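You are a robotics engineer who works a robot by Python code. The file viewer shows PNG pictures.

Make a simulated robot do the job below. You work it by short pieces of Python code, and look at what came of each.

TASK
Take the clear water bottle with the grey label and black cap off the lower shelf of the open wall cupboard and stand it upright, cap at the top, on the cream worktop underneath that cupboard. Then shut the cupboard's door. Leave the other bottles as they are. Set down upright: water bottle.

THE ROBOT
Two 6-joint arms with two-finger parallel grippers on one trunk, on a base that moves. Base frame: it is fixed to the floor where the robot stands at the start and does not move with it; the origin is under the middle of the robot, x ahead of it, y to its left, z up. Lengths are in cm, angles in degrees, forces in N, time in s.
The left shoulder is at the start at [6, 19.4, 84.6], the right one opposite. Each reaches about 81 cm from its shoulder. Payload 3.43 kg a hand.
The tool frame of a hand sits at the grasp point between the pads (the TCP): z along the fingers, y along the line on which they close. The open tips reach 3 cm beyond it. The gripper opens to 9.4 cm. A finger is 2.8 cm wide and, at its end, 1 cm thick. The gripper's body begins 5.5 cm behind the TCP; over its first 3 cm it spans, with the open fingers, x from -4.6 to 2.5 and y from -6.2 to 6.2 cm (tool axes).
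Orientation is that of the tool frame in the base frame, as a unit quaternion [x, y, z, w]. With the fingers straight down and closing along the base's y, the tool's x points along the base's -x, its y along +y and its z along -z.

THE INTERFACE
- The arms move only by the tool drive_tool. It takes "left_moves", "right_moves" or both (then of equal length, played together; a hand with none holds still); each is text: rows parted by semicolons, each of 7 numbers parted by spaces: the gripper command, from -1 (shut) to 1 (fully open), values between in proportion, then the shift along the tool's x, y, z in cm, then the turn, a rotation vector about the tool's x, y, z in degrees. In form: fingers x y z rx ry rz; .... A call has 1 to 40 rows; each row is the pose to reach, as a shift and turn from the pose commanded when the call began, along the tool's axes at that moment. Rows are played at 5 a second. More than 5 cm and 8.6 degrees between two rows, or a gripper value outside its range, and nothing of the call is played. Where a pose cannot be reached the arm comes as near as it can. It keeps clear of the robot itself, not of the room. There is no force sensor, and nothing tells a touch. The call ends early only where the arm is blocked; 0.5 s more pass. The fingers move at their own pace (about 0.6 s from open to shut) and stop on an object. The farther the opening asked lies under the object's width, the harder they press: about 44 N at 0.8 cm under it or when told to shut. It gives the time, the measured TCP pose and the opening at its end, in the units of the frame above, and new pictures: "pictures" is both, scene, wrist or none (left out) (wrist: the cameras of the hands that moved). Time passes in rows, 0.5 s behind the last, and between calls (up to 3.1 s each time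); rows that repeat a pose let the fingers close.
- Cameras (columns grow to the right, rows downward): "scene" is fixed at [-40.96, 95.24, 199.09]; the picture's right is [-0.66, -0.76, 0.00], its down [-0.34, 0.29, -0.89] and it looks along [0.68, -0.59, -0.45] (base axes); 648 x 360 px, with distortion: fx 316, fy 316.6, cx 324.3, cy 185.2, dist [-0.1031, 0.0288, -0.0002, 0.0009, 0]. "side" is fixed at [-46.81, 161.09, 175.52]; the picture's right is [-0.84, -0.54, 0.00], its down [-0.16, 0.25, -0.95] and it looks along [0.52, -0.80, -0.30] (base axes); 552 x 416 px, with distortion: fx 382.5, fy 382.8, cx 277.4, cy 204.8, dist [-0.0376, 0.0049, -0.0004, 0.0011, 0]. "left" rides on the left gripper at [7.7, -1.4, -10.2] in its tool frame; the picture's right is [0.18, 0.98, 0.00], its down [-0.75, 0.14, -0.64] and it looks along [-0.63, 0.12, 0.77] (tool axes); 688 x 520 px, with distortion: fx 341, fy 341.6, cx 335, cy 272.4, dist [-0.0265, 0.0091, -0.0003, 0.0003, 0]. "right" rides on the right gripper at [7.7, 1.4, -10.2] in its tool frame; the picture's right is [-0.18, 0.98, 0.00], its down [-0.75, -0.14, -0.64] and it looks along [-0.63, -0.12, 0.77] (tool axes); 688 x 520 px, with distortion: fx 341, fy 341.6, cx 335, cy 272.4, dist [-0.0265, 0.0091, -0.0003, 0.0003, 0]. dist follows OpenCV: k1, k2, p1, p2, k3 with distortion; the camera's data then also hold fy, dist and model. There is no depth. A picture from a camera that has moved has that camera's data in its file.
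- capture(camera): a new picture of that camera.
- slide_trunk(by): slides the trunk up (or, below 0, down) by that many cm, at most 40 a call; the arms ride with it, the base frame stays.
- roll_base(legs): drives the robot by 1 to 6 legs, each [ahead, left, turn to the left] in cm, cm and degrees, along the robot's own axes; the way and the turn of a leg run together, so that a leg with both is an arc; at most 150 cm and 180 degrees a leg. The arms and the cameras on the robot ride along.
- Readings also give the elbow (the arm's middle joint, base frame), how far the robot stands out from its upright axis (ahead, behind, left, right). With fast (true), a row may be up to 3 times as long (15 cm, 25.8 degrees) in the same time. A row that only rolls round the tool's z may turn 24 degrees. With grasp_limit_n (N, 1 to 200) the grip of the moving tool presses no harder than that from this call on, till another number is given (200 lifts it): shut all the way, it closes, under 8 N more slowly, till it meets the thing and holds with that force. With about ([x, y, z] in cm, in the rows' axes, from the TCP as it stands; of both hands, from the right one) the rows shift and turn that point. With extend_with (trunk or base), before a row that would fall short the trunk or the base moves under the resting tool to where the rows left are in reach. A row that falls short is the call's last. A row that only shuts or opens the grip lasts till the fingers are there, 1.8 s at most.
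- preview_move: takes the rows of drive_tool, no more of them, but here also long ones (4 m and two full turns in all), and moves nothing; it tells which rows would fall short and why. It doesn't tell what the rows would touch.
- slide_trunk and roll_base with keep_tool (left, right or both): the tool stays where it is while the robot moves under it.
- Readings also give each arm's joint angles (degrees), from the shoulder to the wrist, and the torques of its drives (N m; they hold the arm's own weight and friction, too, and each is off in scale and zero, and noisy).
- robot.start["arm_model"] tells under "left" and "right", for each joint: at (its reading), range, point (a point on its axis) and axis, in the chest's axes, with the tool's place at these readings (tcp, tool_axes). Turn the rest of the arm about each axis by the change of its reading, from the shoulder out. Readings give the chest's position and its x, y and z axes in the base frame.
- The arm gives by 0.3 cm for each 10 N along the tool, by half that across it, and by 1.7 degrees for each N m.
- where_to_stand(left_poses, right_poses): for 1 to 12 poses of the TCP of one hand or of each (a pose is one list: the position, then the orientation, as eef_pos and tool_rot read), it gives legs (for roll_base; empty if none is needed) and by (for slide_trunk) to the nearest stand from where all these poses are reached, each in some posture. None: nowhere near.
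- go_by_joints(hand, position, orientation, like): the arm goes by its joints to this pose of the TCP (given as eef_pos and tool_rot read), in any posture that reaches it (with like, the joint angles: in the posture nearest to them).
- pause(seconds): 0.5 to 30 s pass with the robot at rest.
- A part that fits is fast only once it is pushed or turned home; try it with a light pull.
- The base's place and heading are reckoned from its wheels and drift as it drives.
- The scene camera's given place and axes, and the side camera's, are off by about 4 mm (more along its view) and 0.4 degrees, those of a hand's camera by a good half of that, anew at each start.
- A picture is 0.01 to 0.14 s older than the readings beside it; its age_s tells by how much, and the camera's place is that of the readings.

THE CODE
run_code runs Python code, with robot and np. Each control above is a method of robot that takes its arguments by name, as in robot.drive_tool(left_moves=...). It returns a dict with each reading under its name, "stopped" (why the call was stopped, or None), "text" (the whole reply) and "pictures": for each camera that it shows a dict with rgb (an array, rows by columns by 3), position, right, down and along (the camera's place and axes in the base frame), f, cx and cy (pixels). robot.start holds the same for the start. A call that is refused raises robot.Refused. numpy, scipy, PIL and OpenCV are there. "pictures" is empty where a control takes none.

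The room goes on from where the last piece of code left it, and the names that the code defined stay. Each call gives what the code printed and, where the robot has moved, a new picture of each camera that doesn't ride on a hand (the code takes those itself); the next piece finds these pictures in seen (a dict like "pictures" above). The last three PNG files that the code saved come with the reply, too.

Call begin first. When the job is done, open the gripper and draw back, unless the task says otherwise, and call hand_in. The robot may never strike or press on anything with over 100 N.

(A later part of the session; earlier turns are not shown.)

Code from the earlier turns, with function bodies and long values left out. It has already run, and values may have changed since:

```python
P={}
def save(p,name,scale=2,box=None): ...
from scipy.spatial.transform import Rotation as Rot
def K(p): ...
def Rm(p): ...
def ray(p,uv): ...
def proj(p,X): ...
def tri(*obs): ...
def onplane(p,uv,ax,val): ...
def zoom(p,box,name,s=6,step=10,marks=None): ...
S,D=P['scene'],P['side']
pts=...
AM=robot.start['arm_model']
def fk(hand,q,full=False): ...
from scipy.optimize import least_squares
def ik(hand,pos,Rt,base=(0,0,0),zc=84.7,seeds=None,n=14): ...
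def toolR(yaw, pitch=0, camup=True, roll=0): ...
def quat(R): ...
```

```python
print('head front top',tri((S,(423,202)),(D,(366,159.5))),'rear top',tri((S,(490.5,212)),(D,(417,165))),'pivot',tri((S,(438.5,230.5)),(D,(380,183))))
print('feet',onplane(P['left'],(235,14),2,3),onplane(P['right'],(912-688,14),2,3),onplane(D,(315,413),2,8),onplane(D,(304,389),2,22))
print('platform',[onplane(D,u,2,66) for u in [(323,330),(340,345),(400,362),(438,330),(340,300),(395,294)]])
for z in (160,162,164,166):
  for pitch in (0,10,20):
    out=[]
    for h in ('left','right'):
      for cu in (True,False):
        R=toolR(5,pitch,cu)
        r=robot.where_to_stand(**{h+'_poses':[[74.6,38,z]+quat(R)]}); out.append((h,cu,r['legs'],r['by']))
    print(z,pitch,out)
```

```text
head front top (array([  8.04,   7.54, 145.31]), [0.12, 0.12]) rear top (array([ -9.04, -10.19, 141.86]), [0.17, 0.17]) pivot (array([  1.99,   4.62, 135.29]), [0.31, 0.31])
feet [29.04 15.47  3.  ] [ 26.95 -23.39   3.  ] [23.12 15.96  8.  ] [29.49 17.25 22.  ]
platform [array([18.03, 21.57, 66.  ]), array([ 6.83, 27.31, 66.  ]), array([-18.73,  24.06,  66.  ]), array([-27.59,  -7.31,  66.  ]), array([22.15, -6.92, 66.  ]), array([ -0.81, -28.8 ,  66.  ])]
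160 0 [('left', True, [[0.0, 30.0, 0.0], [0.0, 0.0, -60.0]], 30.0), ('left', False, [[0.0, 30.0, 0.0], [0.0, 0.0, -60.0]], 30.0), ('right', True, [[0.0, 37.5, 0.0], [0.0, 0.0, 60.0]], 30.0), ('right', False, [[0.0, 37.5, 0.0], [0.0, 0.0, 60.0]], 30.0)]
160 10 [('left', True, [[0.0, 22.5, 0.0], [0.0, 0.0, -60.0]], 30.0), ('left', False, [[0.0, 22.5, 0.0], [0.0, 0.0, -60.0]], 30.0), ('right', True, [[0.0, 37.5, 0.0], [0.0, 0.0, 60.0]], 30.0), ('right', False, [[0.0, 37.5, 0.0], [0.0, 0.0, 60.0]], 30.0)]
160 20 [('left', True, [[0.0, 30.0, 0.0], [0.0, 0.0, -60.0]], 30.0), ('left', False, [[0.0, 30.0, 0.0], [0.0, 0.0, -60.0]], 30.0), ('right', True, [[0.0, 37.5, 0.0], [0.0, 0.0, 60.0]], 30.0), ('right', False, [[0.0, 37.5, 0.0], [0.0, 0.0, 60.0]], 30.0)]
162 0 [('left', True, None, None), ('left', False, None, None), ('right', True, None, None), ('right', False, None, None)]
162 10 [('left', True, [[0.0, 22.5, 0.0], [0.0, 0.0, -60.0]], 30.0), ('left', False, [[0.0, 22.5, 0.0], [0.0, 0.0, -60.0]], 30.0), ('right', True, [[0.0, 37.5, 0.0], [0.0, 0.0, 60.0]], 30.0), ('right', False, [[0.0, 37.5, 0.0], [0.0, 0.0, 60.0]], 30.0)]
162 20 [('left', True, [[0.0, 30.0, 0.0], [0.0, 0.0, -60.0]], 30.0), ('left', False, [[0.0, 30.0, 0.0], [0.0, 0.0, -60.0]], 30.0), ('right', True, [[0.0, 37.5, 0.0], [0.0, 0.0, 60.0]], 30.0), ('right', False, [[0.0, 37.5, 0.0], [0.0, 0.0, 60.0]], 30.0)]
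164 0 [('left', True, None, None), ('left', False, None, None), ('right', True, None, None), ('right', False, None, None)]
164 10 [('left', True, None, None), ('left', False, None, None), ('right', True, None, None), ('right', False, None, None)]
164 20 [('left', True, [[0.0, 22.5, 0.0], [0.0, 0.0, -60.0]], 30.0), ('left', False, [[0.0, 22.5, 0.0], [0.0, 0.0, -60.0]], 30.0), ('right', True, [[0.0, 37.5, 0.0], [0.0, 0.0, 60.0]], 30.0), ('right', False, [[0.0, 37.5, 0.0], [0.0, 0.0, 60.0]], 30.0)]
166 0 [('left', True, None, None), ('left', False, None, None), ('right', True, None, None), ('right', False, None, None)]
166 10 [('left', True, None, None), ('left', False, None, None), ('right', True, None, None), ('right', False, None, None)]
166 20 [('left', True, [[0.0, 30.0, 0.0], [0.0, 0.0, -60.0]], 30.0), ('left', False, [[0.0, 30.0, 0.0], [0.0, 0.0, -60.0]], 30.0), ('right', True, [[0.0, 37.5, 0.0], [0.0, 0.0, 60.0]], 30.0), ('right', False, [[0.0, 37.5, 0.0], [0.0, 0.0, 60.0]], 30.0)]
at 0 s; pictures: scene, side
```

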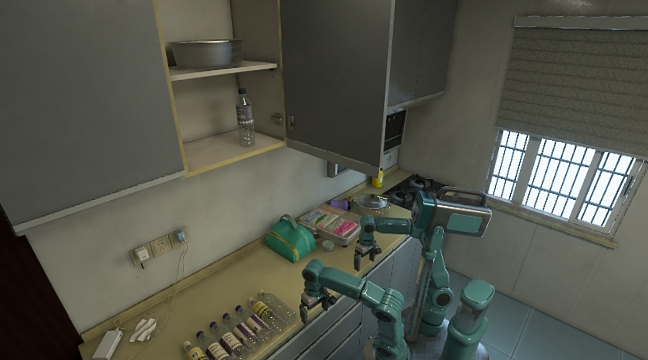

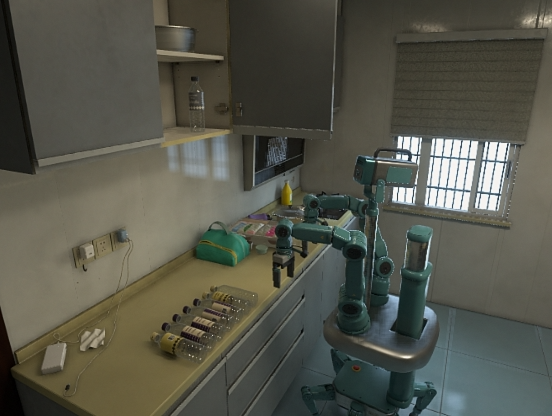

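```python
np.set_printoptions(suppress=True,precision=2,linewidth=170)
for base in [(4,42,-55),(4,32,-55)]:
  for cu in (True,False):
    for yaw in (5,-15):
      print('base',base,'camup',cu,'yaw',yaw)
      R=toolR(yaw,0,cu); z=R[:,2]
      for nm,pos,zc in [('grasp',np.array([74.6,38,165]),116),('pre',np.array([74.6,38,166])-18*z,116),('mid',np.array([74.6,38,130])-18*z,100),('place',np.array([72,32,91.5]),85),('place',np.array([72,32,91.5]),65)]:
        print('   ',nm,zc,[list(q[[0,1,3,4,5,6]].round().astype(int).tolist()) for q in ik('left',pos,R,base,zc,n=10)])
```

```text
base (4, 42, -55) camup True yaw 5
    grasp 116 [[1, 10, 37, 99, -55, 39], [1, 10, 37, -81, 55, -141]]
    pre 116 [[-38, -6, 69, 72, -88, 52], [-38, -6, 69, -108, 88, -128]]
    mid 100 [[-23, -21, 122, 71, -85, 93], [-23, -21, 122, -109, 85, -87]]
    place 85 [[18, 15, 125, 40, -76, 144], [18, 15, 125, -140, 76, -36]]
    place 65 [[5, -1, 104, 62, -60, 106], [5, -1, 104, -118, 60, -74]]
base (4, 42, -55) camup True yaw -15
    grasp 116 [[12, 3, 43, 137, -39, 14], [12, 3, 43, -43, 39, -166]]
    pre 116 [[-38, -23, 75, 88, -72, 38], [-38, -23, 75, -92, 72, -142]]
    mid 100 [[3, -43, 127, -103, 36, -98], [3, -43, 127, 77, -36, 82]]
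    place 85 [[29, 8, 131, 10, -62, 158]]
    place 65 [[16, -10, 109, 46, -31, 118], [16, -10, 109, -134, 32, -62]]
base (4, 42, -55) camup False yaw 5
    grasp 116 [[1, 10, 37, -81, 55, 39], [1, 10, 37, 99, -55, -141]]
    pre 116 [[-38, -6, 69, -108, 88, 52], [-38, -6, 69, 72, -88, -128]]
    mid 100 [[-23, -21, 122, -109, 85, 93], [-23, -21, 122, 71, -85, -87]]
    place 85 [[18, 15, 125, -140, 76, 144], [18, 15, 125, 40, -76, -36]]
    place 65 [[5, -1, 104, -118, 60, 106], [5, -1, 104, 62, -60, -74]]
base (4, 42, -55) camup False yaw -15
    grasp 116 [[12, 3, 43, -43, 39, 14], [12, 3, 43, 137, -39, -166]]
    pre 116 [[-38, -23, 75, -92, 72, 38], [-38, -23, 75, 88, -72, -142]]
    mid 100 [[3, -43, 127, -103, 36, 82], [3, -43, 127, 77, -36, -98]]
    place 85 [[29, 8, 131, 10, -62, -22]]
    place 65 [[16, -10, 109, -134, 32, 118], [16, -10, 109, 46, -31, -62]]
base (4, 32, -55) camup True yaw 5
    grasp 116 [[17, -1, 46, 115, -44, 32], [17, -1, 46, -65, 44, -148]]
    pre 116 [[-42, -20, 76, 70, -88, 44], [-42, -20, 76, -110, 88, -136]]
    mid 100 [[-13, -39, 128, -108, 72, -96], [-13, -39, 128, 72, -72, 84]]
    place 85 [[34, 5, 134, -155, 70, -27], [34, 5, 134, 25, -70, 153]]
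    place 65 [[20, -14, 112, -124, 46, -70], [20, -14, 112, 56, -46, 110]]
base (4, 32, -55) camup True yaw -15
    grasp 116 []
    pre 116 [[95, -35, 72, -110, -60, -51], [-85, -32, 72, 56, -100, 17], [-86, -32, 72, -125, 100, -164]]
    mid 100 [[89, -47, 124, 96, 50, 81], [89, -47, 124, -84, -50, -99], [-91, -66, 124, -124, 114, -150], [-91, -66, 124, 56, -114, 30]]
    place 85 []
    place 65 [[36, -19, 113, 7, -17, 157]]
base (4, 32, -55) camup False yaw 5
    grasp 116 [[17, -1, 46, -65, 44, 32], [17, -1, 46, 115, -44, -148]]
    pre 116 [[-42, -20, 76, -110, 88, 44], [-42, -20, 76, 70, -88, -136]]
    mid 100 [[-13, -39, 128, -108, 72, 84], [-13, -39, 128, 72, -72, -96]]
    place 85 [[34, 5, 134, -155, 70, 153], [34, 5, 134, 25, -70, -27]]
    place 65 [[20, -14, 112, -124, 46, 110], [20, -14, 112, 56, -46, -70]]
base (4, 32, -55) camup False yaw -15
    grasp 116 [[36, -3, 43, -3, 38, -13]]
    pre 116 [[94, -35, 72, 70, 60, -51], [-85, -32, 72, 56, -100, -163]]
    mid 100 [[89, -47, 124, -84, -50, 81], [89, -47, 124, 96, 50, -99], [-91, -66, 124, 56, -114, -150]]
    place 85 [[48, 1, 135, -12, -59, -8]]
    place 65 [[36, -19, 113, 7, -17, -23]]
at 0 s; pictures: none, as the robot has not moved
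```

```python
L,Rr=P['left'],P['right']
print('low strip end',tri((L,(76,88)),(Rr,(971-688,104)),(D,(304,328))))
print('mid strip end',tri((Rr,(951-688,147)),(D,(304,293)),(S,(359.5,322))))
print('top strip left end',tri((L,(560,217)),(D,(226,357))))
print('mid strip left end',tri((L,(504,161)),(D,(229,391))))
for z in (82,): print('edge',[onplane(L,u,2,z) for u in [(20,222),(300,234),(650,252)]],[onplane(Rr,u,2,z) for u in [(50,285),(400,180),(650,125)]])
def show(r,h=('left','right')):
    print('t',r['time_s'],'stopped',r['stopped'],'base',r['robot x, y, heading'],'chest',r['chest position'],'trunk',r['trunk travel left (down, up)'],'out',r['stands out'])
    for a in h:
        Rq=Rot.from_quat(r[a+'_tool_rot']).as_matrix()
        print(' ',a,r[a+'_eef_pos'],'z',Rq[:,2].round(3),'x',Rq[:,0].round(3),'open',r[a+'_opening'],'\n    q',r[a+'_joint angles'],'tau',r[a+'_joint torques'],'elbow',r[a+'_elbow'])
ST=robot.start
def pose(h,r=None):
    r=r or ST; return np.array(r[h+'_eef_pos'],float),Rot.from_quat(r[h+'_tool_rot']).as_matrix()
def mkrows(h,wps,g,step=2.5,astep=5.):
    p0,R0=pose(h); rows=[]; pa,Ra=p0,R0
    for w in wps:
        pb=np.array(w[0],float); Rb=Ra if w[1] is None else w[1]
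        rv=Rot.from_matrix(Ra.T@Rb).as_rotvec()
        n=max(1,int(np.ceil(max(np.linalg.norm(pb-pa)/step,np.degrees(np.linalg.norm(rv))/astep))))
        for i in range(1,n+1):
            p=pa+(pb-pa)*i/n; R=Ra@Rot.from_rotvec(rv*i/n).as_matrix()
            rows.append([g,*(R0.T@(p-p0)),*np.degrees(Rot.from_matrix(R0.T@R).as_rotvec())])
        pa,Ra=pb,Rb
    return '; '.join(' '.join('%.3f'%v for v in r) for r in rows)
def move(h,wps,g,step=2.5,astep=5.,preview=False,**kw):
    global ST
    t=mkrows(h,wps,g,step,astep)
    if preview:
        r=robot.preview_move(**{h+'_moves':t}); print(r['text']); return r
    r=robot.drive_tool(**{h+'_moves':t},**kw); ST=r; show(r,(h,))
    if r['stopped']: print(r['text'])
    return r
move('right',[((32,-24,98),None)],1,preview=True)
```

```text
low strip end (array([42.96, -7.14, 39.46]), [1.05, 0.86, 0.86])
mid strip end (array([40.97, -3.96, 59.96]), [4.93, 5.07, 9.3])
top strip left end (array([35.66, 69.53, 75.49]), [0.37, 0.37])
mid strip left end (array([35.49, 69.12, 58.87]), [0.27, 0.27])
edge [array([42.43, 12.48, 82.  ]), array([38.88, 39.49, 82.  ]), array([34.39, 75.54, 82.  ])] [array([ 46.76, -31.27,  82.  ]), array([41.46,  8.31, 82.  ]), array([40.33, 28.42, 82.  ])]
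every row is in reach
at 0 s; pictures: scene, side
```

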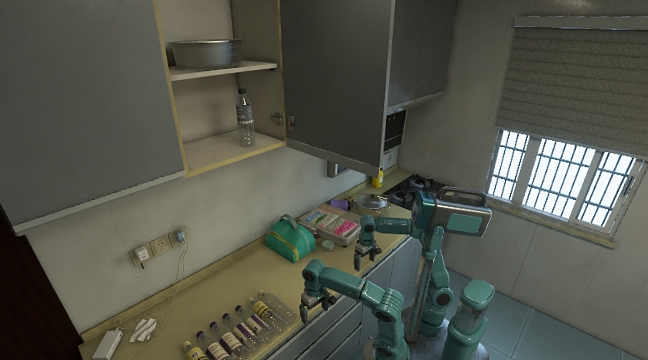

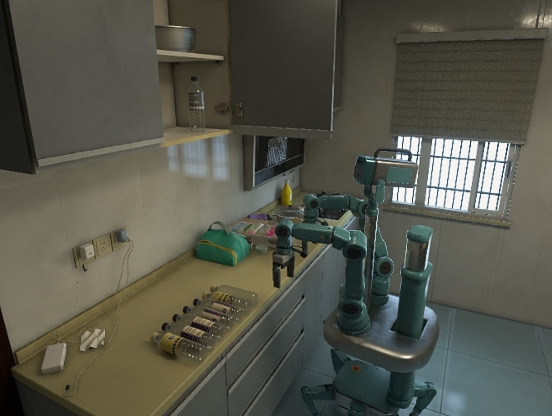

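```python
r=move('right',[((31,-24,96),None)],1)
r=move('left',[((26,38,106),None)],1)
ST=r=robot.roll_base(legs=[[-7,39,0],[0,0,-54.5]]); show(r); print(r['text'][:300])
```

```text
t 3.0 stopped None base [0.0, -0.15, 0.0] chest [-0.01, -0.06, 84.7] trunk [-27.5, 31.5] out [35.5, 31.0, 47.2, 37.7]
  right [30.9, -23.91, 95.95] z [-0.  0. -1.] x [-1. -0.  0.] open 9.4 
    q [-15.0, -10.9, 0.0, 109.1, -19.2, 87.3, 16.8] tau [-0.97, -4.05, 0.05, -7.15, -0.16, 0.08, -0.09] elbow [3.49, -30.55, 114.52]
t 4.0 stopped None base [0.0, -0.15, 0.0] chest [-0.01, -0.08, 84.7] trunk [-27.5, 31.5] out [35.5, 31.0, 44.1, 37.8]
  left [25.99, 37.99, 106.04] z [ 0.  0. -1.] x [-1.  0.  0.] open 9.39 
    q [8.3, -14.3, 0.0, 81.8, -21.0, 108.2, -15.7] tau [-0.83, -4.33, -0.07, -4.79, 0.04, 0.06, -0.02] elbow [1.72, 29.81, 114.49]
t 15.6 stopped None base [-6.75, 39.44, -54.4] chest [-6.82, 39.59, 84.67] trunk [-27.5, 31.5] out [35.5, 31.3, 44.1, 37.8]
  left [39.14, 40.55, 105.96] z [ 0.  0. -1.] x [-0.58  0.81  0.  ] open 9.39 
    q [8.3, -14.3, 0.0, 81.8, -20.9, 108.3, -15.7] tau [-1.27, -4.44, 0.01, -4.62, -0.05, 0.06, 0.0] elbow [18.37, 55.67, 114.7]
  right [-8.37, 0.54, 95.87] z [ 0.  0. -1.] x [-0.58  0.81 -0.  ] open 9.4 
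    q [-15.0, -10.9, 0.0, 109.0, -19.3, 87.4, 16.8] tau [-0.64, -3.95, 0.37, -6.5, -0.09, -0.02, -0.14] elbow [-30.05, 18.77, 114.24]
time_s: 15.6
left_eef_pos: [39.14, 40.55, 105.96]
left_tool_rot: [0.456, 0.89, 0.0, 0.0]
left_opening: 9.39
left_joint angles: [8.3, -14.3, 0.0, 81.8, -20.9, 108.3, -15.7]
left_joint torques: [-1.27, -4.44, 0.01, -4.62, -0.05, 0.06, 0.0]
left_elbow: [18.37, 55.67, 114.7]
right_eef_pos: [-8.37, 0.54,
at 16 s; pictures: scene, side
```

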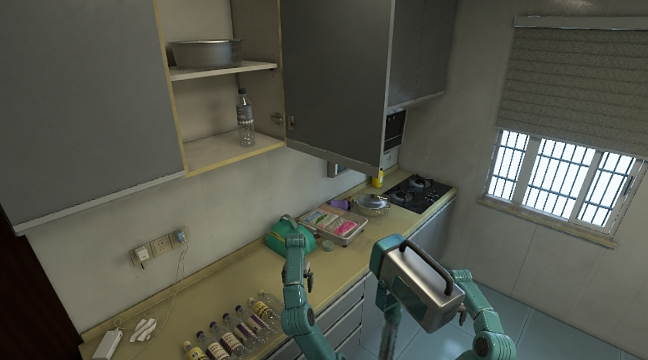

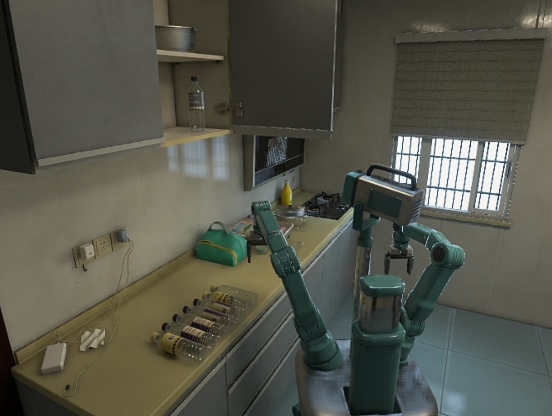

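```python
def chest(r=None):
    r=r or ST; return np.array(r['chest position']),np.array(r['chest axes']).T
def basep(r=None):
    r=r or ST; c=r['chest position']; return (c[0],c[1],r['robot x, y, heading'][2]),c[2]
def wfk(h,q,r=None):
    c,Rc=chest(r); t,R,pp=fk(h,q,True); return Rc@t+c,Rc@R,pp@Rc.T+c
print(ST['chest axes'], wfk('left',ST['left_joint angles'])[0])
b,zc=basep()
Rg=toolR(0,6,True)
sol=ik('left',(52,40,122),Rg,b,zc); print(sol)
qt=[q for q in sol if q[5]<0][0]; q0=np.array(ST['left_joint angles'])
for s in np.linspace(0,1,11):
    t,R,pp=wfk('left',q0+(qt-q0)*s); print(round(s,1),t,'cam',t+R@np.array([7.7,-1.4,-10.2]),'wrist',pp[5])
```

```text
[[0.5818, -0.8134, -0.0003], [0.8134, 0.5818, 0.0001], [0.0001, -0.0003, 1.0]] [ 39.07  40.47 106.13]
[array([  -2.7,  -27. ,    0. ,  109.4, -111.8,   53.9,  -95.7]), array([ -2.7, -27. ,   0. , 109.4,  68.2, -53.9,  84.4])]
0.0 [ 39.07  40.47 106.13] cam [ 33.47  45.93 116.33] wrist [ 39.09  40.47 126.63]
0.1 [ 40.37  34.5  106.52] cam [ 33.24  41.85 114.3 ] wrist [ 38.38  40.33 126.07]
0.2 [ 41.14  28.96 108.7 ] cam [ 32.77  37.22 113.88] wrist [ 37.66  40.2  125.48]
0.3 [ 41.77  24.63 112.32] cam [ 32.28  32.79 115.26] wrist [ 36.93  40.1  124.87]
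0.4 [ 42.62  22.04 116.74] cam [ 32.12  29.32 118.18] wrist [ 36.19  40.01 124.23]
0.5 [ 43.96  21.45 121.17] cam [ 32.6   27.41 122.07] wrist [ 35.44  39.95 123.57]
0.6 [ 45.83  22.8  124.81] cam [ 33.88  27.39 126.04] wrist [ 34.69  39.9  122.87]
0.7 [ 48.04  25.81 126.95] cam [ 35.85  29.21 129.21] wrist [ 33.93  39.88 122.16]
0.8 [ 50.17  30.   127.18] cam [ 38.11  32.53 130.84] wrist [ 33.16  39.88 121.41]
0.9 [ 51.68  34.88 125.43] cam [ 40.06  36.78 130.58] wrist [ 32.39  39.9  120.64]
1.0 [ 52.01  39.93 121.98] cam [ 41.06  41.33 128.58] wrist [ 31.62  39.94 119.85]
at 16 s; pictures: none, as the robot has not moved
```

```python
ST=r=robot.go_by_joints(hand='left',position=[52,40,122],orientation=quat(Rg),like=[float(v) for v in qt]); show(r,('left',))
def roll_to(x,y,hd=None,**kw):
    global ST
    bx,by,bh=ST['robot x, y, heading']; d=Rot.from_euler('z',-bh,degrees=True).apply([x-bx,y-by,0])
    ST=robot.roll_base(legs=[[float(d[0]),float(d[1]),0 if hd is None else float(hd-bh)]],**kw); show(ST); return ST
def cap(c): return robot.capture(camera=c)['pictures'][c]
L1=cap('left'); save(L1,'a.png',1.5)
r=roll_to(0,39.5)
L2=cap('left'); save(L2,'b.png',1.5)
```

```text
Traceback (most recent call last):
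  File "code11", line 1, in <module>
    ST=r=robot.go_by_joints(hand='left',position=[52,40,122],orientation=quat(Rg),like=[float(v) for v in qt]); show(r,('left',))
         ~~~~~~~~~~~~~~~~~~^^^^^^^^^^^^^^^^^^^^^^^^^^^^^^^^^^^^^^^^^^^^^^^^^^^^^^^^^^^^^^^^^^^^^^^^^^^^^^^^^^^
Refused: it found no way there; nothing moved
at 16 s; pictures: scene, side
```

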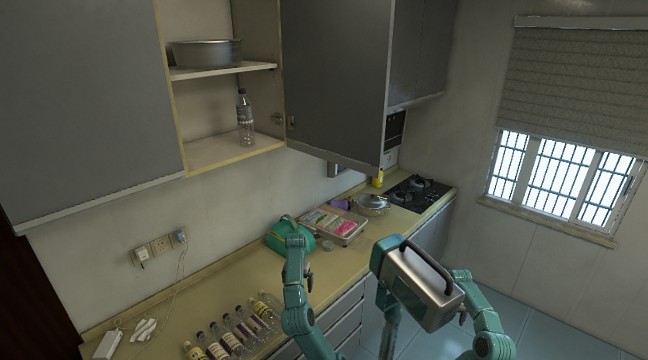

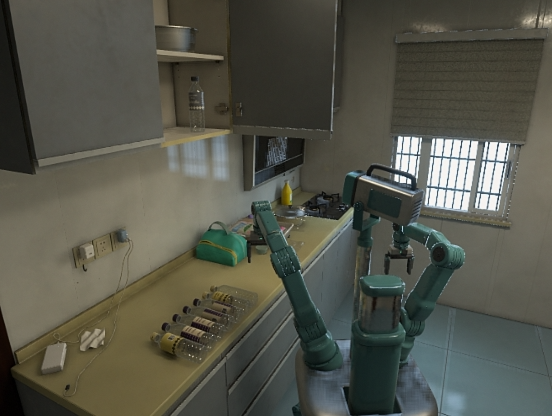

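```python
def goq(h,q):
    global ST
    t,R,_=wfk(h,q)
    ST=robot.go_by_joints(hand=h,position=[float(v) for v in t],orientation=quat(R),like=[float(v) for v in q]); show(ST,(h,)); return ST
def roll_to(x,y,hd=None,**kw):
    global ST
    bx,by,bh=ST['robot x, y, heading']; d=Rot.from_euler('z',-bh,degrees=True).apply([x-bx,y-by,0])
    ST=robot.roll_base(legs=[[float(d[0]),float(d[1]),0 if hd is None else float(hd-bh)]],**kw); show(ST); return ST
def cap(c): return robot.capture(camera=c)['pictures'][c]
qm=np.array([3,-18,0,90,0,35,35.])
print(wfk('left',qm))
goq('left',qm)
qt=ik('left',(56,42,124),Rg,b,zc,seeds=[qt])[0]; print(qt)
goq('left',qt)
L1=cap('left'); save(L1,'a.png',1.5)
```

```text
(array([ 46.99,  23.08, 119.11]), array([[-0.79,  0.34,  0.51],
       [-0.31,  0.5 , -0.81],
       [-0.54, -0.79, -0.29]]), array([[  8.12,  42.91,  69.99],
       [ 12.48,  46.02,  84.67],
       [ 13.18,  50.14,  93.26],
       [ 17.19,  57.38, 114.27],
       [ 23.54,  52.74, 119.87],
       [ 36.49,  39.64, 125.1 ],
       [ 40.08,  33.99, 123.05]]))
t 17.8 stopped None base [-6.75, 39.44, -54.4] chest [-6.83, 39.61, 84.67] trunk [-27.5, 31.5] out [49.2, 31.3, 40.2, 37.8]
  left [47.02, 23.04, 119.08] z [ 0.51 -0.81 -0.3 ] x [-0.79 -0.3  -0.54] open 9.39 
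    q [3.1, -17.7, 0.0, 89.4, 0.3, 35.5, 34.5] tau [-0.66, -4.23, 0.03, -5.57, 0.25, -1.7, 0.02] elbow [17.26, 57.08, 114.25]
[  9.2 -23.7   0.  100.1  71.8 -40.9  82.3]
t 20.1 stopped None base [-6.75, 39.44, -54.4] chest [-6.83, 39.61, 84.67] trunk [-27.5, 31.5] out [41.1, 31.3, 58.4, 37.8]
  left [55.91, 42.14, 124.1] z [0.99 0.   0.1 ] x [-0.1   0.    0.99] open 9.39 
    q [9.1, -23.6, 0.0, 99.8, 72.2, -41.0, 81.9] tau [-0.37, -2.59, -0.11, -5.76, -0.68, 0.35, -0.02] elbow [14.44, 59.26, 113.91]
at 20 s; pictures: scene, side, a.png
```

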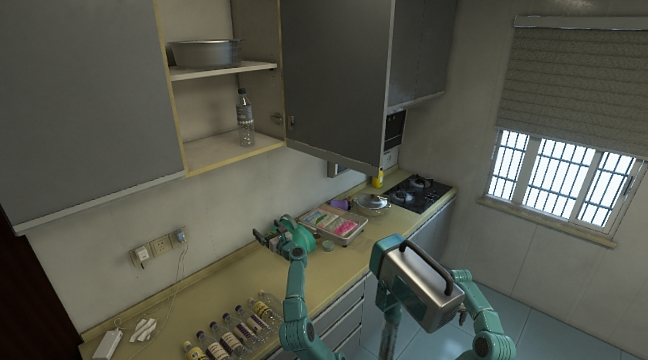

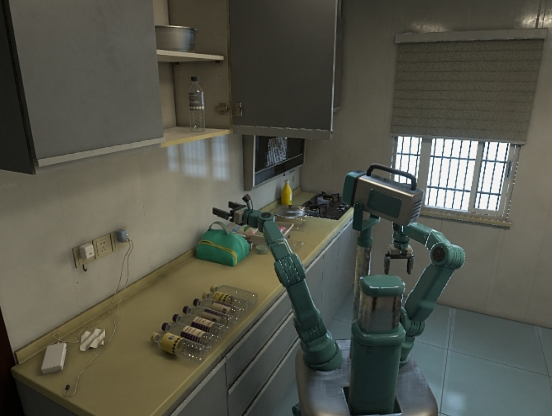

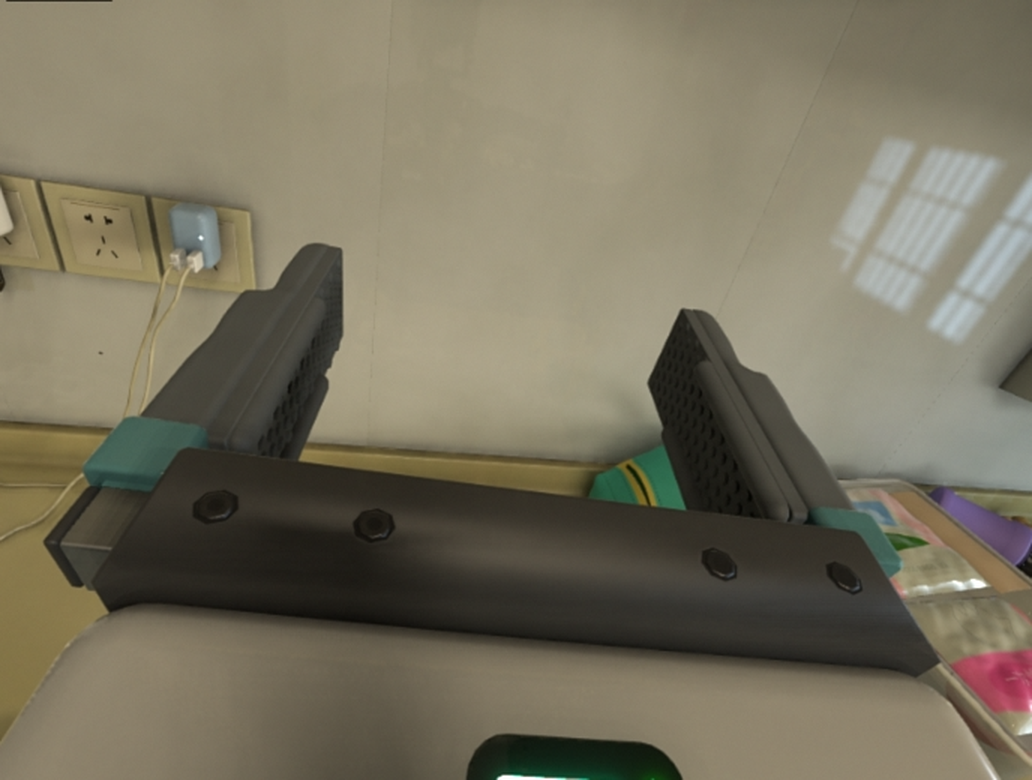

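```python
r=roll_to(2.3,39.0,keep_tool='left')
def tips(h='left',r=None):
    r=r or ST; p,R=pose(h,r); o=r[h+'_opening']/2+.5
    return np.array([p+R@np.array([0,s*o,3]) for s in (1,-1)]+[p+R@np.array([7.7,-1.4 if h=='left' else 1.4,-10.2])])
def around(p,X,w=40,h=30):
    u,v=proj(p,X)[0].astype(int); return (int(u-w),int(v-h),int(u+w),int(v+h))
S1,D1=cap('scene'),cap('side')
zoom(S1,around(S1,pose('left')[0]),'a.png',12,marks=tips())
zoom(D1,around(D1,pose('left')[0]),'b.png',12,marks=tips())
zoom(D1,(230,280,450,416),'c.png',5)
```

```text
t 23.2 stopped None base [2.27, 38.77, -54.1] chest [2.29, 39.07, 84.63] trunk [-27.5, 31.5] out [35.5, 30.2, 51.3, 37.7]
  left [56.04, 42.0, 124.05] z [0.99 0.   0.1 ] x [-0.1  -0.    0.99] open 9.39 
    q [-19.8, -33.6, 0.0, 110.5, 71.3, -68.0, 71.7] tau [-0.39, 3.04, 0.07, -4.69, -0.94, 0.39, 0.04] elbow [24.85, 65.61, 109.81]
  right [0.67, 0.1, 95.91] z [ 0.  0. -1.] x [-0.58  0.81  0.  ] open 9.4 
    q [-14.9, -11.0, 0.0, 109.0, -19.3, 87.5, 16.6] tau [-1.16, -3.67, 0.56, -7.02, -0.1, -0.02, -0.05] elbow [-21.07, 18.07, 114.3]
at 23 s; pictures: scene, side, a.png, b.png, c.png
```

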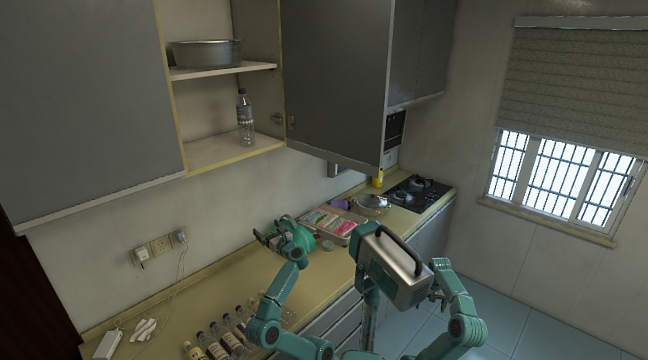

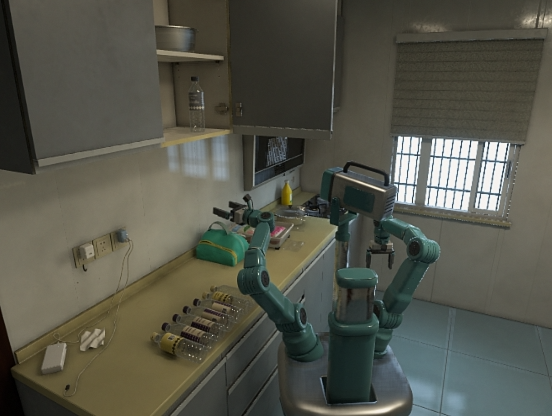

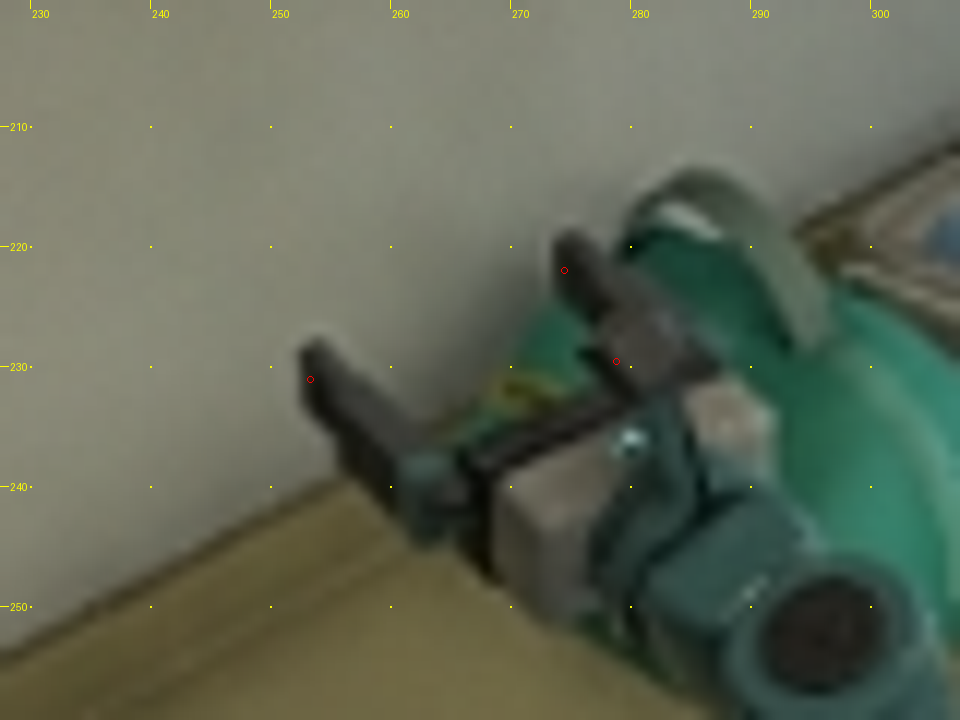

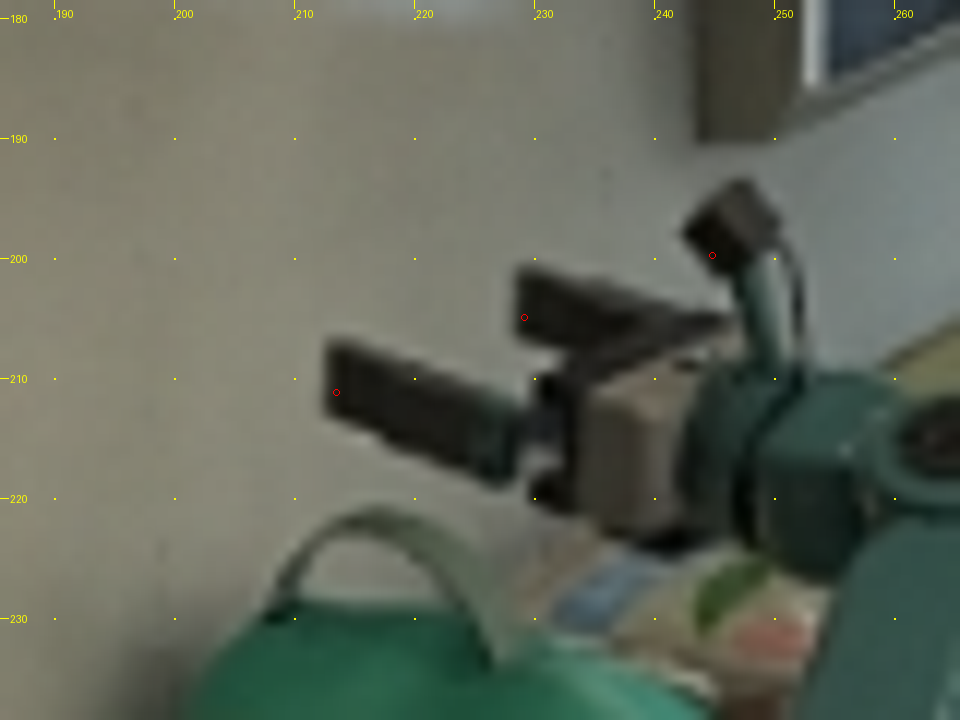

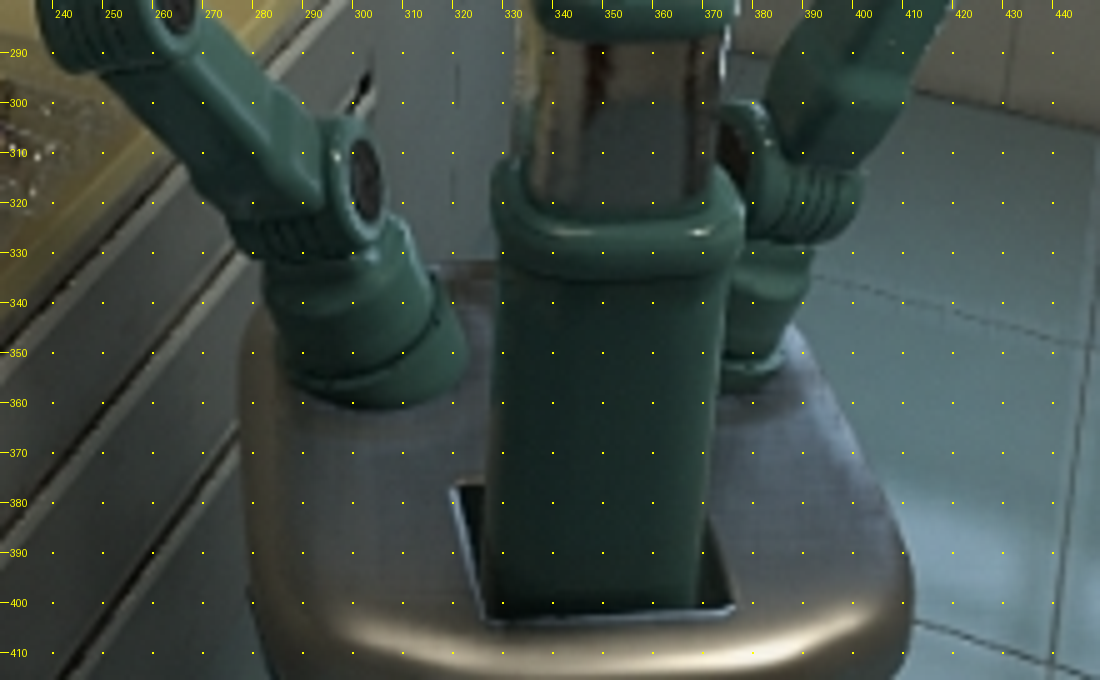

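```python
ST=r=robot.slide_trunk(by=31); show(r)
move('left',[((57,39,166),Rg)],1,preview=True)
r=move('left',[((57,39,166),Rg)],1,step=2)
L2=cap('left'); save(L2,'a.png',1.5)
```

```text
t 27.6 stopped None base [2.29, 38.77, -54.2] chest [2.19, 39.08, 115.58] trunk [-58.5, 0.5] out [35.5, 30.2, 51.3, 37.7]
  left [56.09, 41.94, 155.1] z [0.99 0.01 0.1 ] x [-0.1  -0.    0.99] open 9.39 
    q [-19.7, -33.6, 0.0, 110.5, 71.3, -67.9, 71.8] tau [-0.26, 3.84, 0.12, -5.06, -1.0, 0.5, -0.01] elbow [25.0, 65.25, 140.73]
  right [0.78, -0.04, 126.84] z [ 0.  0. -1.] x [-0.58  0.81  0.  ] open 9.4 
    q [-14.9, -10.9, 0.0, 109.0, -19.3, 87.4, 16.6] tau [-0.72, -4.18, 0.47, -6.95, -0.11, 0.09, -0.08] elbow [-20.73, 18.24, 145.15]
every row is in reach
t 29.4 stopped None base [2.29, 38.77, -54.2] chest [2.27, 39.17, 115.58] trunk [-58.5, 0.5] out [38.3, 30.2, 50.4, 37.7]
  left [56.86, 39.26, 165.87] z [0.99 0.   0.1 ] x [-0.1   0.    0.99] open 9.39 
    q [-31.5, -17.7, 0.0, 78.6, 73.5, -73.8, 52.2] tau [-0.38, 2.06, 0.08, -2.56, -0.91, 1.3, 0.07] elbow [29.69, 57.8, 143.97]
at 29 s; pictures: scene, side, a.png
```

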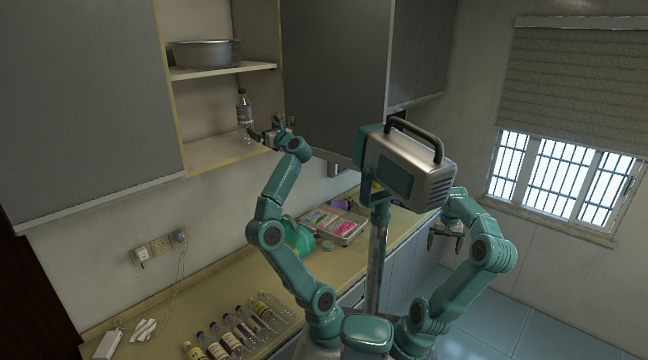

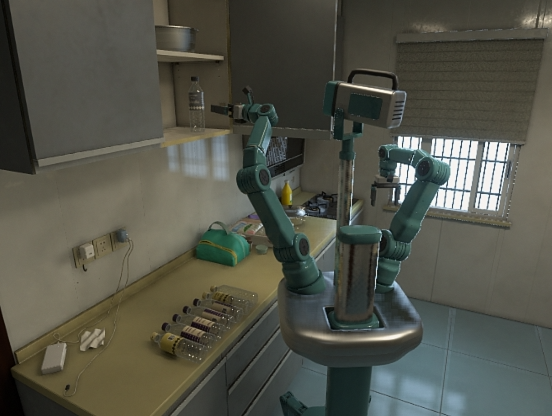

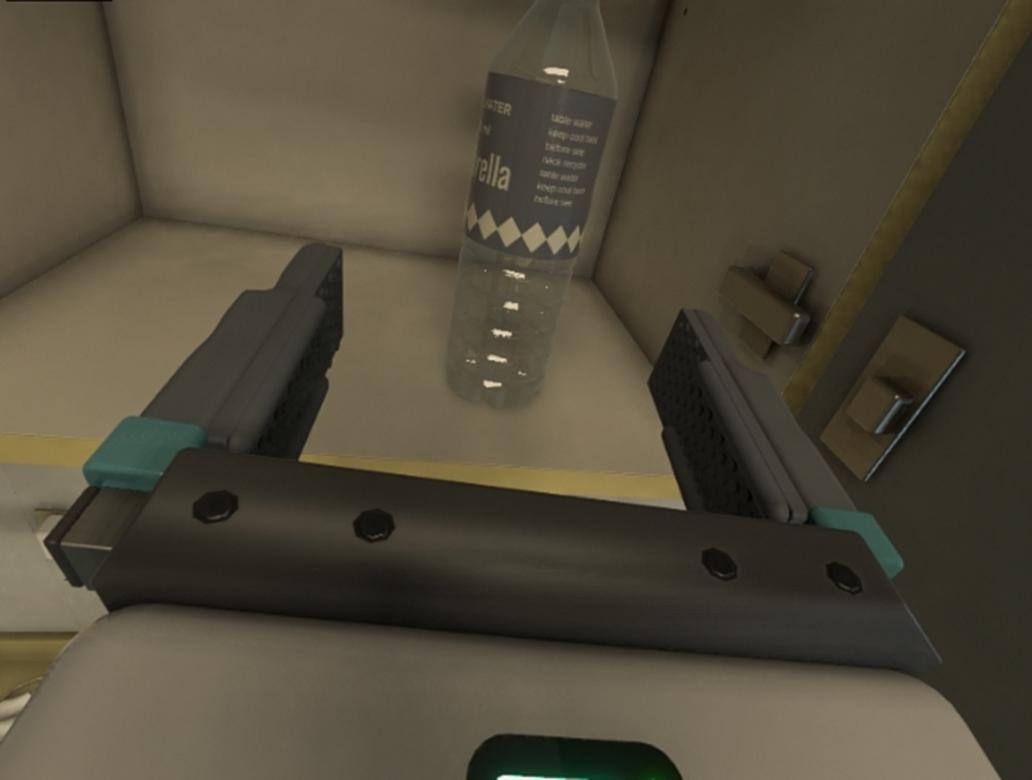

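```python
def az(p,uv):
    o,d=ray(p,uv); return np.degrees(np.arctan2(d[1],d[0]))
print(L2['position'],[round(az(L2,np.array(u)/1.5-.17),2) for u in [(489,72),(465,225),(446,370),(617,99),(580,250),(545,385)]])
r=move('left',[((61,47,166),Rg)],1,step=2)
L3=cap('left')
zoom(L2,(270,0,450,300),'a.png',4,20); zoom(L3,(340,0,580,330),'b.png',4,20)
```

```text
[ 46.03  40.6  172.43] [np.float64(0.37), np.float64(0.57), np.float64(0.38), np.float64(-12.0), np.float64(-12.32), np.float64(-12.46)]
t 30.9 stopped None base [2.29, 38.77, -54.2] chest [2.27, 39.12, 115.58] trunk [-58.5, 0.5] out [35.5, 30.2, 58.3, 37.8]
  left [61.14, 46.92, 166.07] z [ 0.99 -0.01  0.1 ] x [-0.1   0.    0.99] open 9.39 
    q [-6.6, -23.6, 0.0, 74.3, 91.9, -51.6, 43.9] tau [-0.02, 1.75, 0.03, -3.65, -0.6, 1.38, -0.04] elbow [25.36, 59.91, 143.78]
at 31 s; pictures: scene, side, a.png, b.png
```

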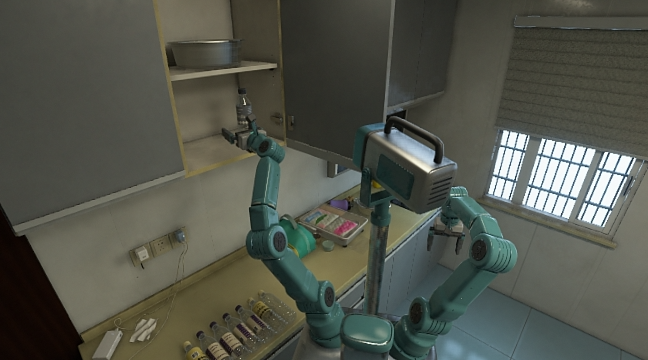

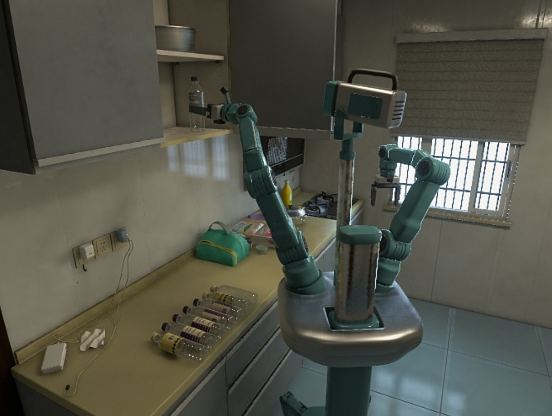

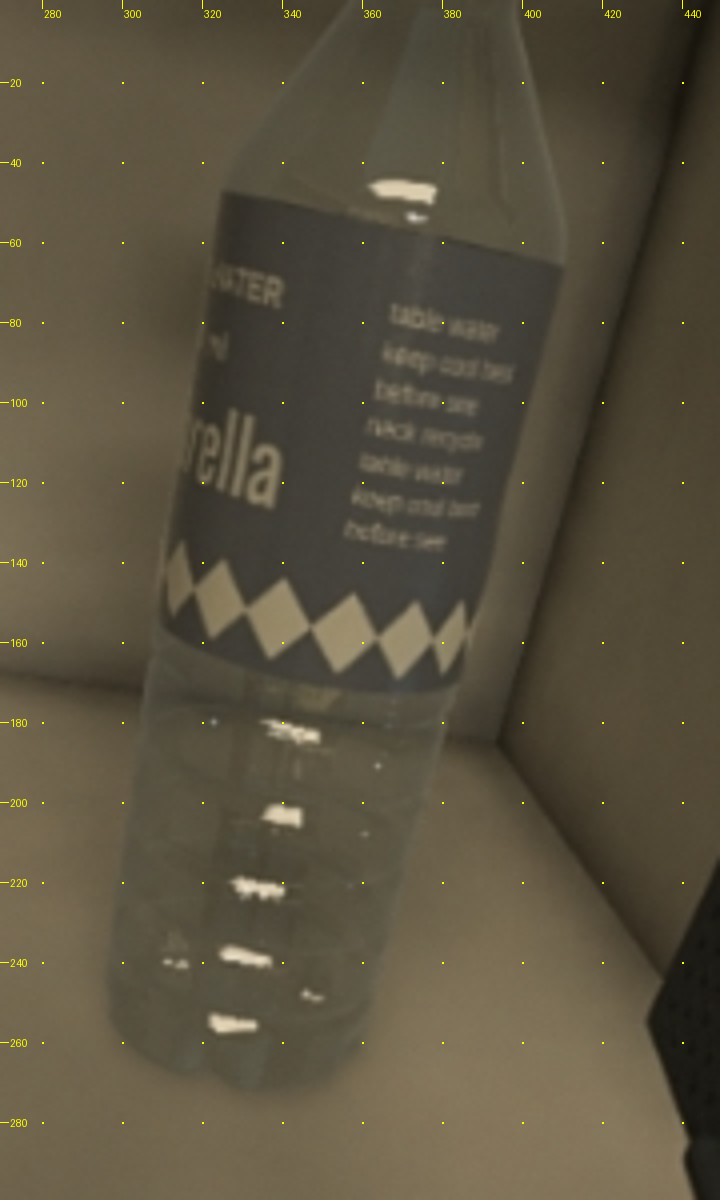

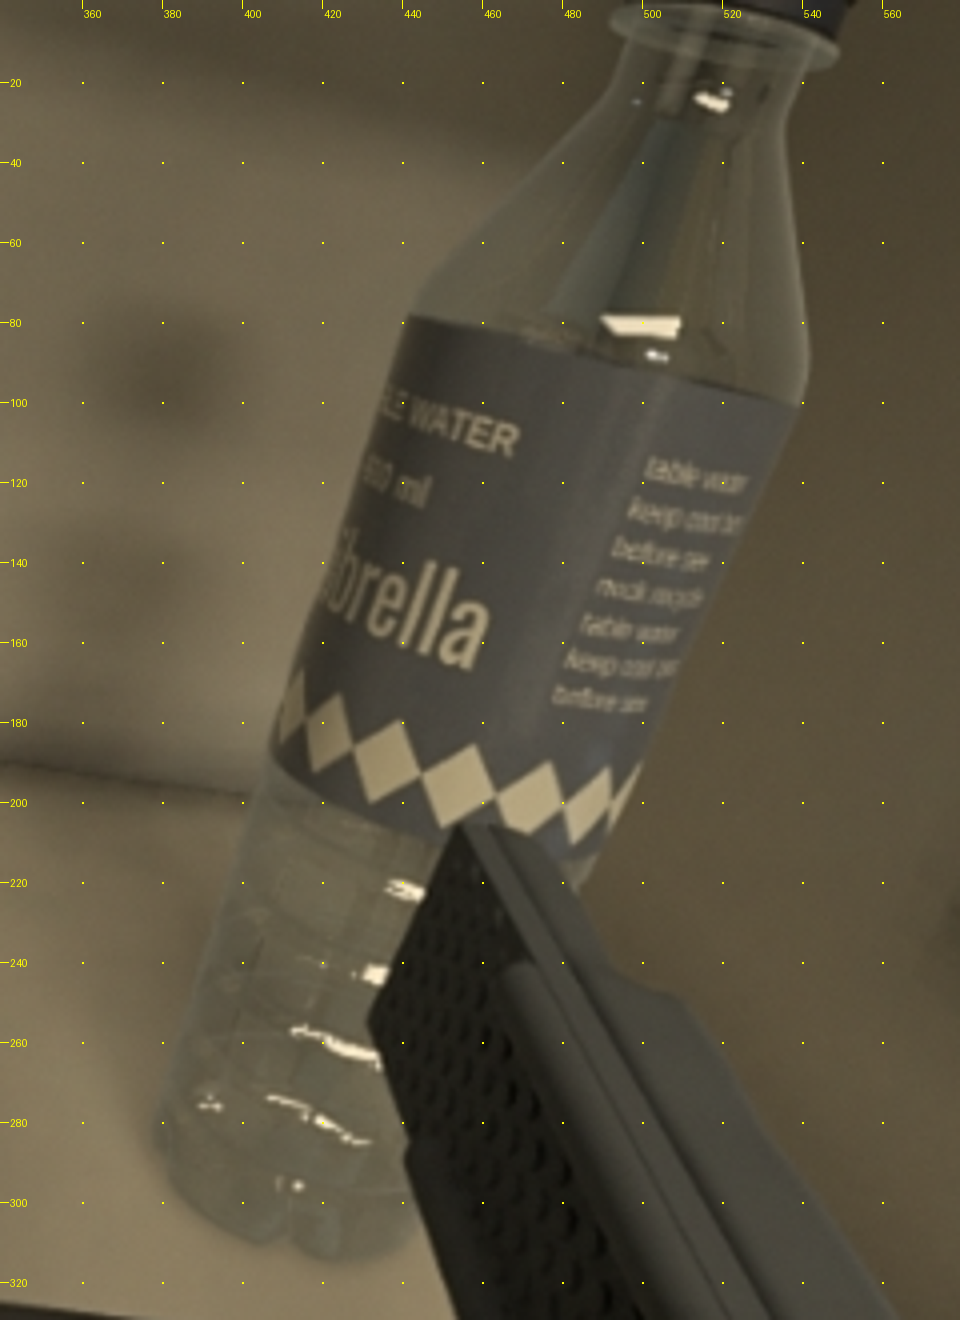

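```python
def axis2(views):
    A=[];bb=[];hs=[]
    for p,ls,rs in views:
        al=np.mean([az(p,u) for u in ls]); ar=np.mean([az(p,u) for u in rs]); a=np.radians((al+ar)/2)
        n=np.array([-np.sin(a),np.cos(a)]);A.append(n);bb.append(n@p['position'][:2]);hs.append(np.radians(al-ar)/2)
    c=np.linalg.lstsq(np.array(A),np.array(bb),rcond=None)[0]
    return c,[2*np.linalg.norm(c-v[0]['position'][:2])*np.sin(h) for v,h in zip(views,hs)]
print(axis2([(L2,[(324.5,47),(309.3,157)],[(410.5,66),(385,168)]),(L3,[(441.5,78),(407,187)],[(539,101),(499.5,190)])]))
for a,b_ in [((347,156),(444.5,193)),((331,151.7),(427.5,186.5)),((321,267.5),(411,309))]: print(tri((L2,a),(L3,b_)))
L3s=L3; save(L3,'a.png',1.5)
move('left',[((61,37.8,165),Rg),((74.8,37.8,164.3),Rg),((74.8,37.8,166),Rg)],1,preview=True)
b,zc=basep(); print(ik('left',(74.8,37.8,164.3),Rg,b,zc,seeds=[ST['left_joint angles']]),ik('left',(74.8,37.8,166),Rg,b,zc,seeds=[ST['left_joint angles']]))
```

```text
(array([74.73, 37.71]), [np.float64(6.313788653966086), np.float64(6.285675976652456)])
(array([ 75.53,  37.72, 164.79]), [0.05, 0.05])
(array([ 75.86,  39.1 , 164.88]), [0.01, 0.01])
(array([ 71.99,  38.36, 155.66]), [0.06, 0.06])
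every row is in reach
[array([ 10.6,   4. ,   0. ,  48.9, 101.8, -38. ,  44.9])] [array([  9.3,   7.8,   0. ,  38.9, 107.9, -40.5,  35.9])]
at 31 s; pictures: scene, side, a.png
```

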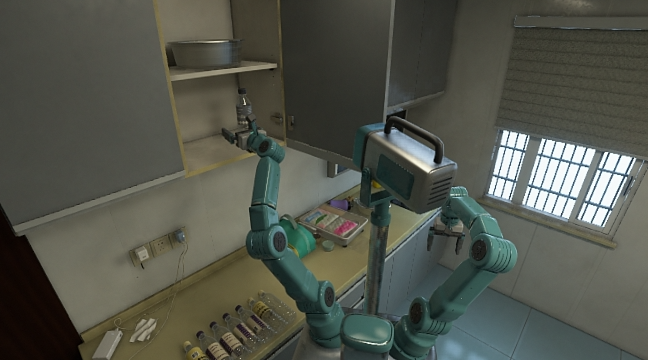

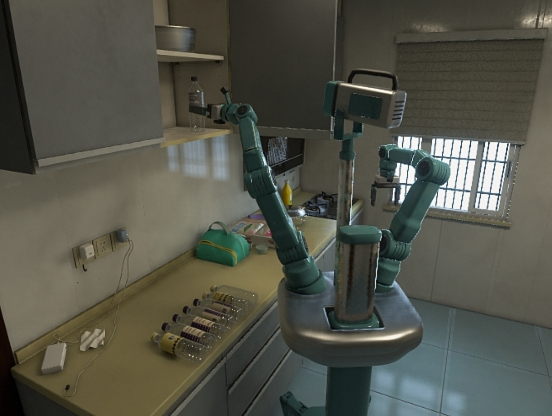

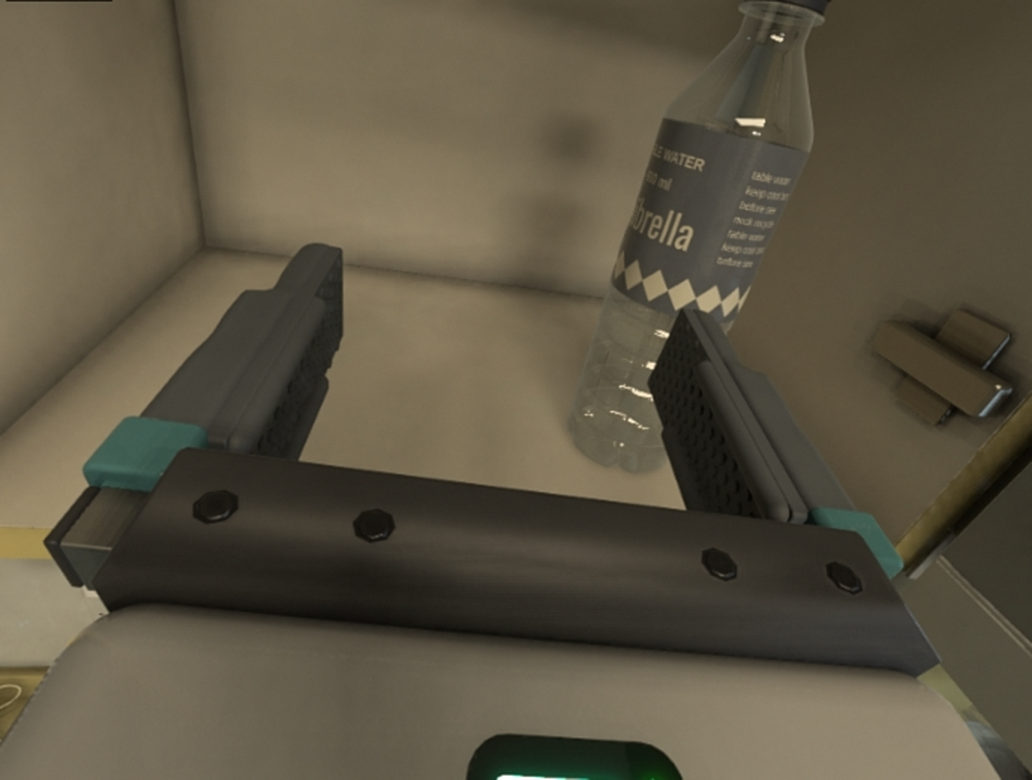

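```python
r=move('left',[((61,37.7,165.3),Rg),((68,37.7,165),Rg)],1,step=1.5)
L4=cap('left')
B=np.array([74.73,37.71])
zoom(L4,(170,0,540,360),'a.png',3,20,marks=[[B[0],B[1]+s*3.15,z] for s in(-1,0,1) for z in (160,165,170)])
```

```text
t 33.9 stopped None base [2.29, 38.77, -54.2] chest [2.12, 39.02, 115.58] trunk [-58.5, 0.5] out [46.0, 30.3, 58.5, 37.8]
  left [67.98, 37.61, 165.0] z [0.99 0.   0.11] x [-0.11  0.    0.99] open 9.39 
    q [-1.6, -6.5, 0.0, 63.9, 88.7, -47.6, 52.9] tau [-2.32, -6.05, 0.01, -4.26, -0.74, 0.97, 0.01] elbow [30.48, 52.25, 145.63]
at 34 s; pictures: scene, side, a.png
```

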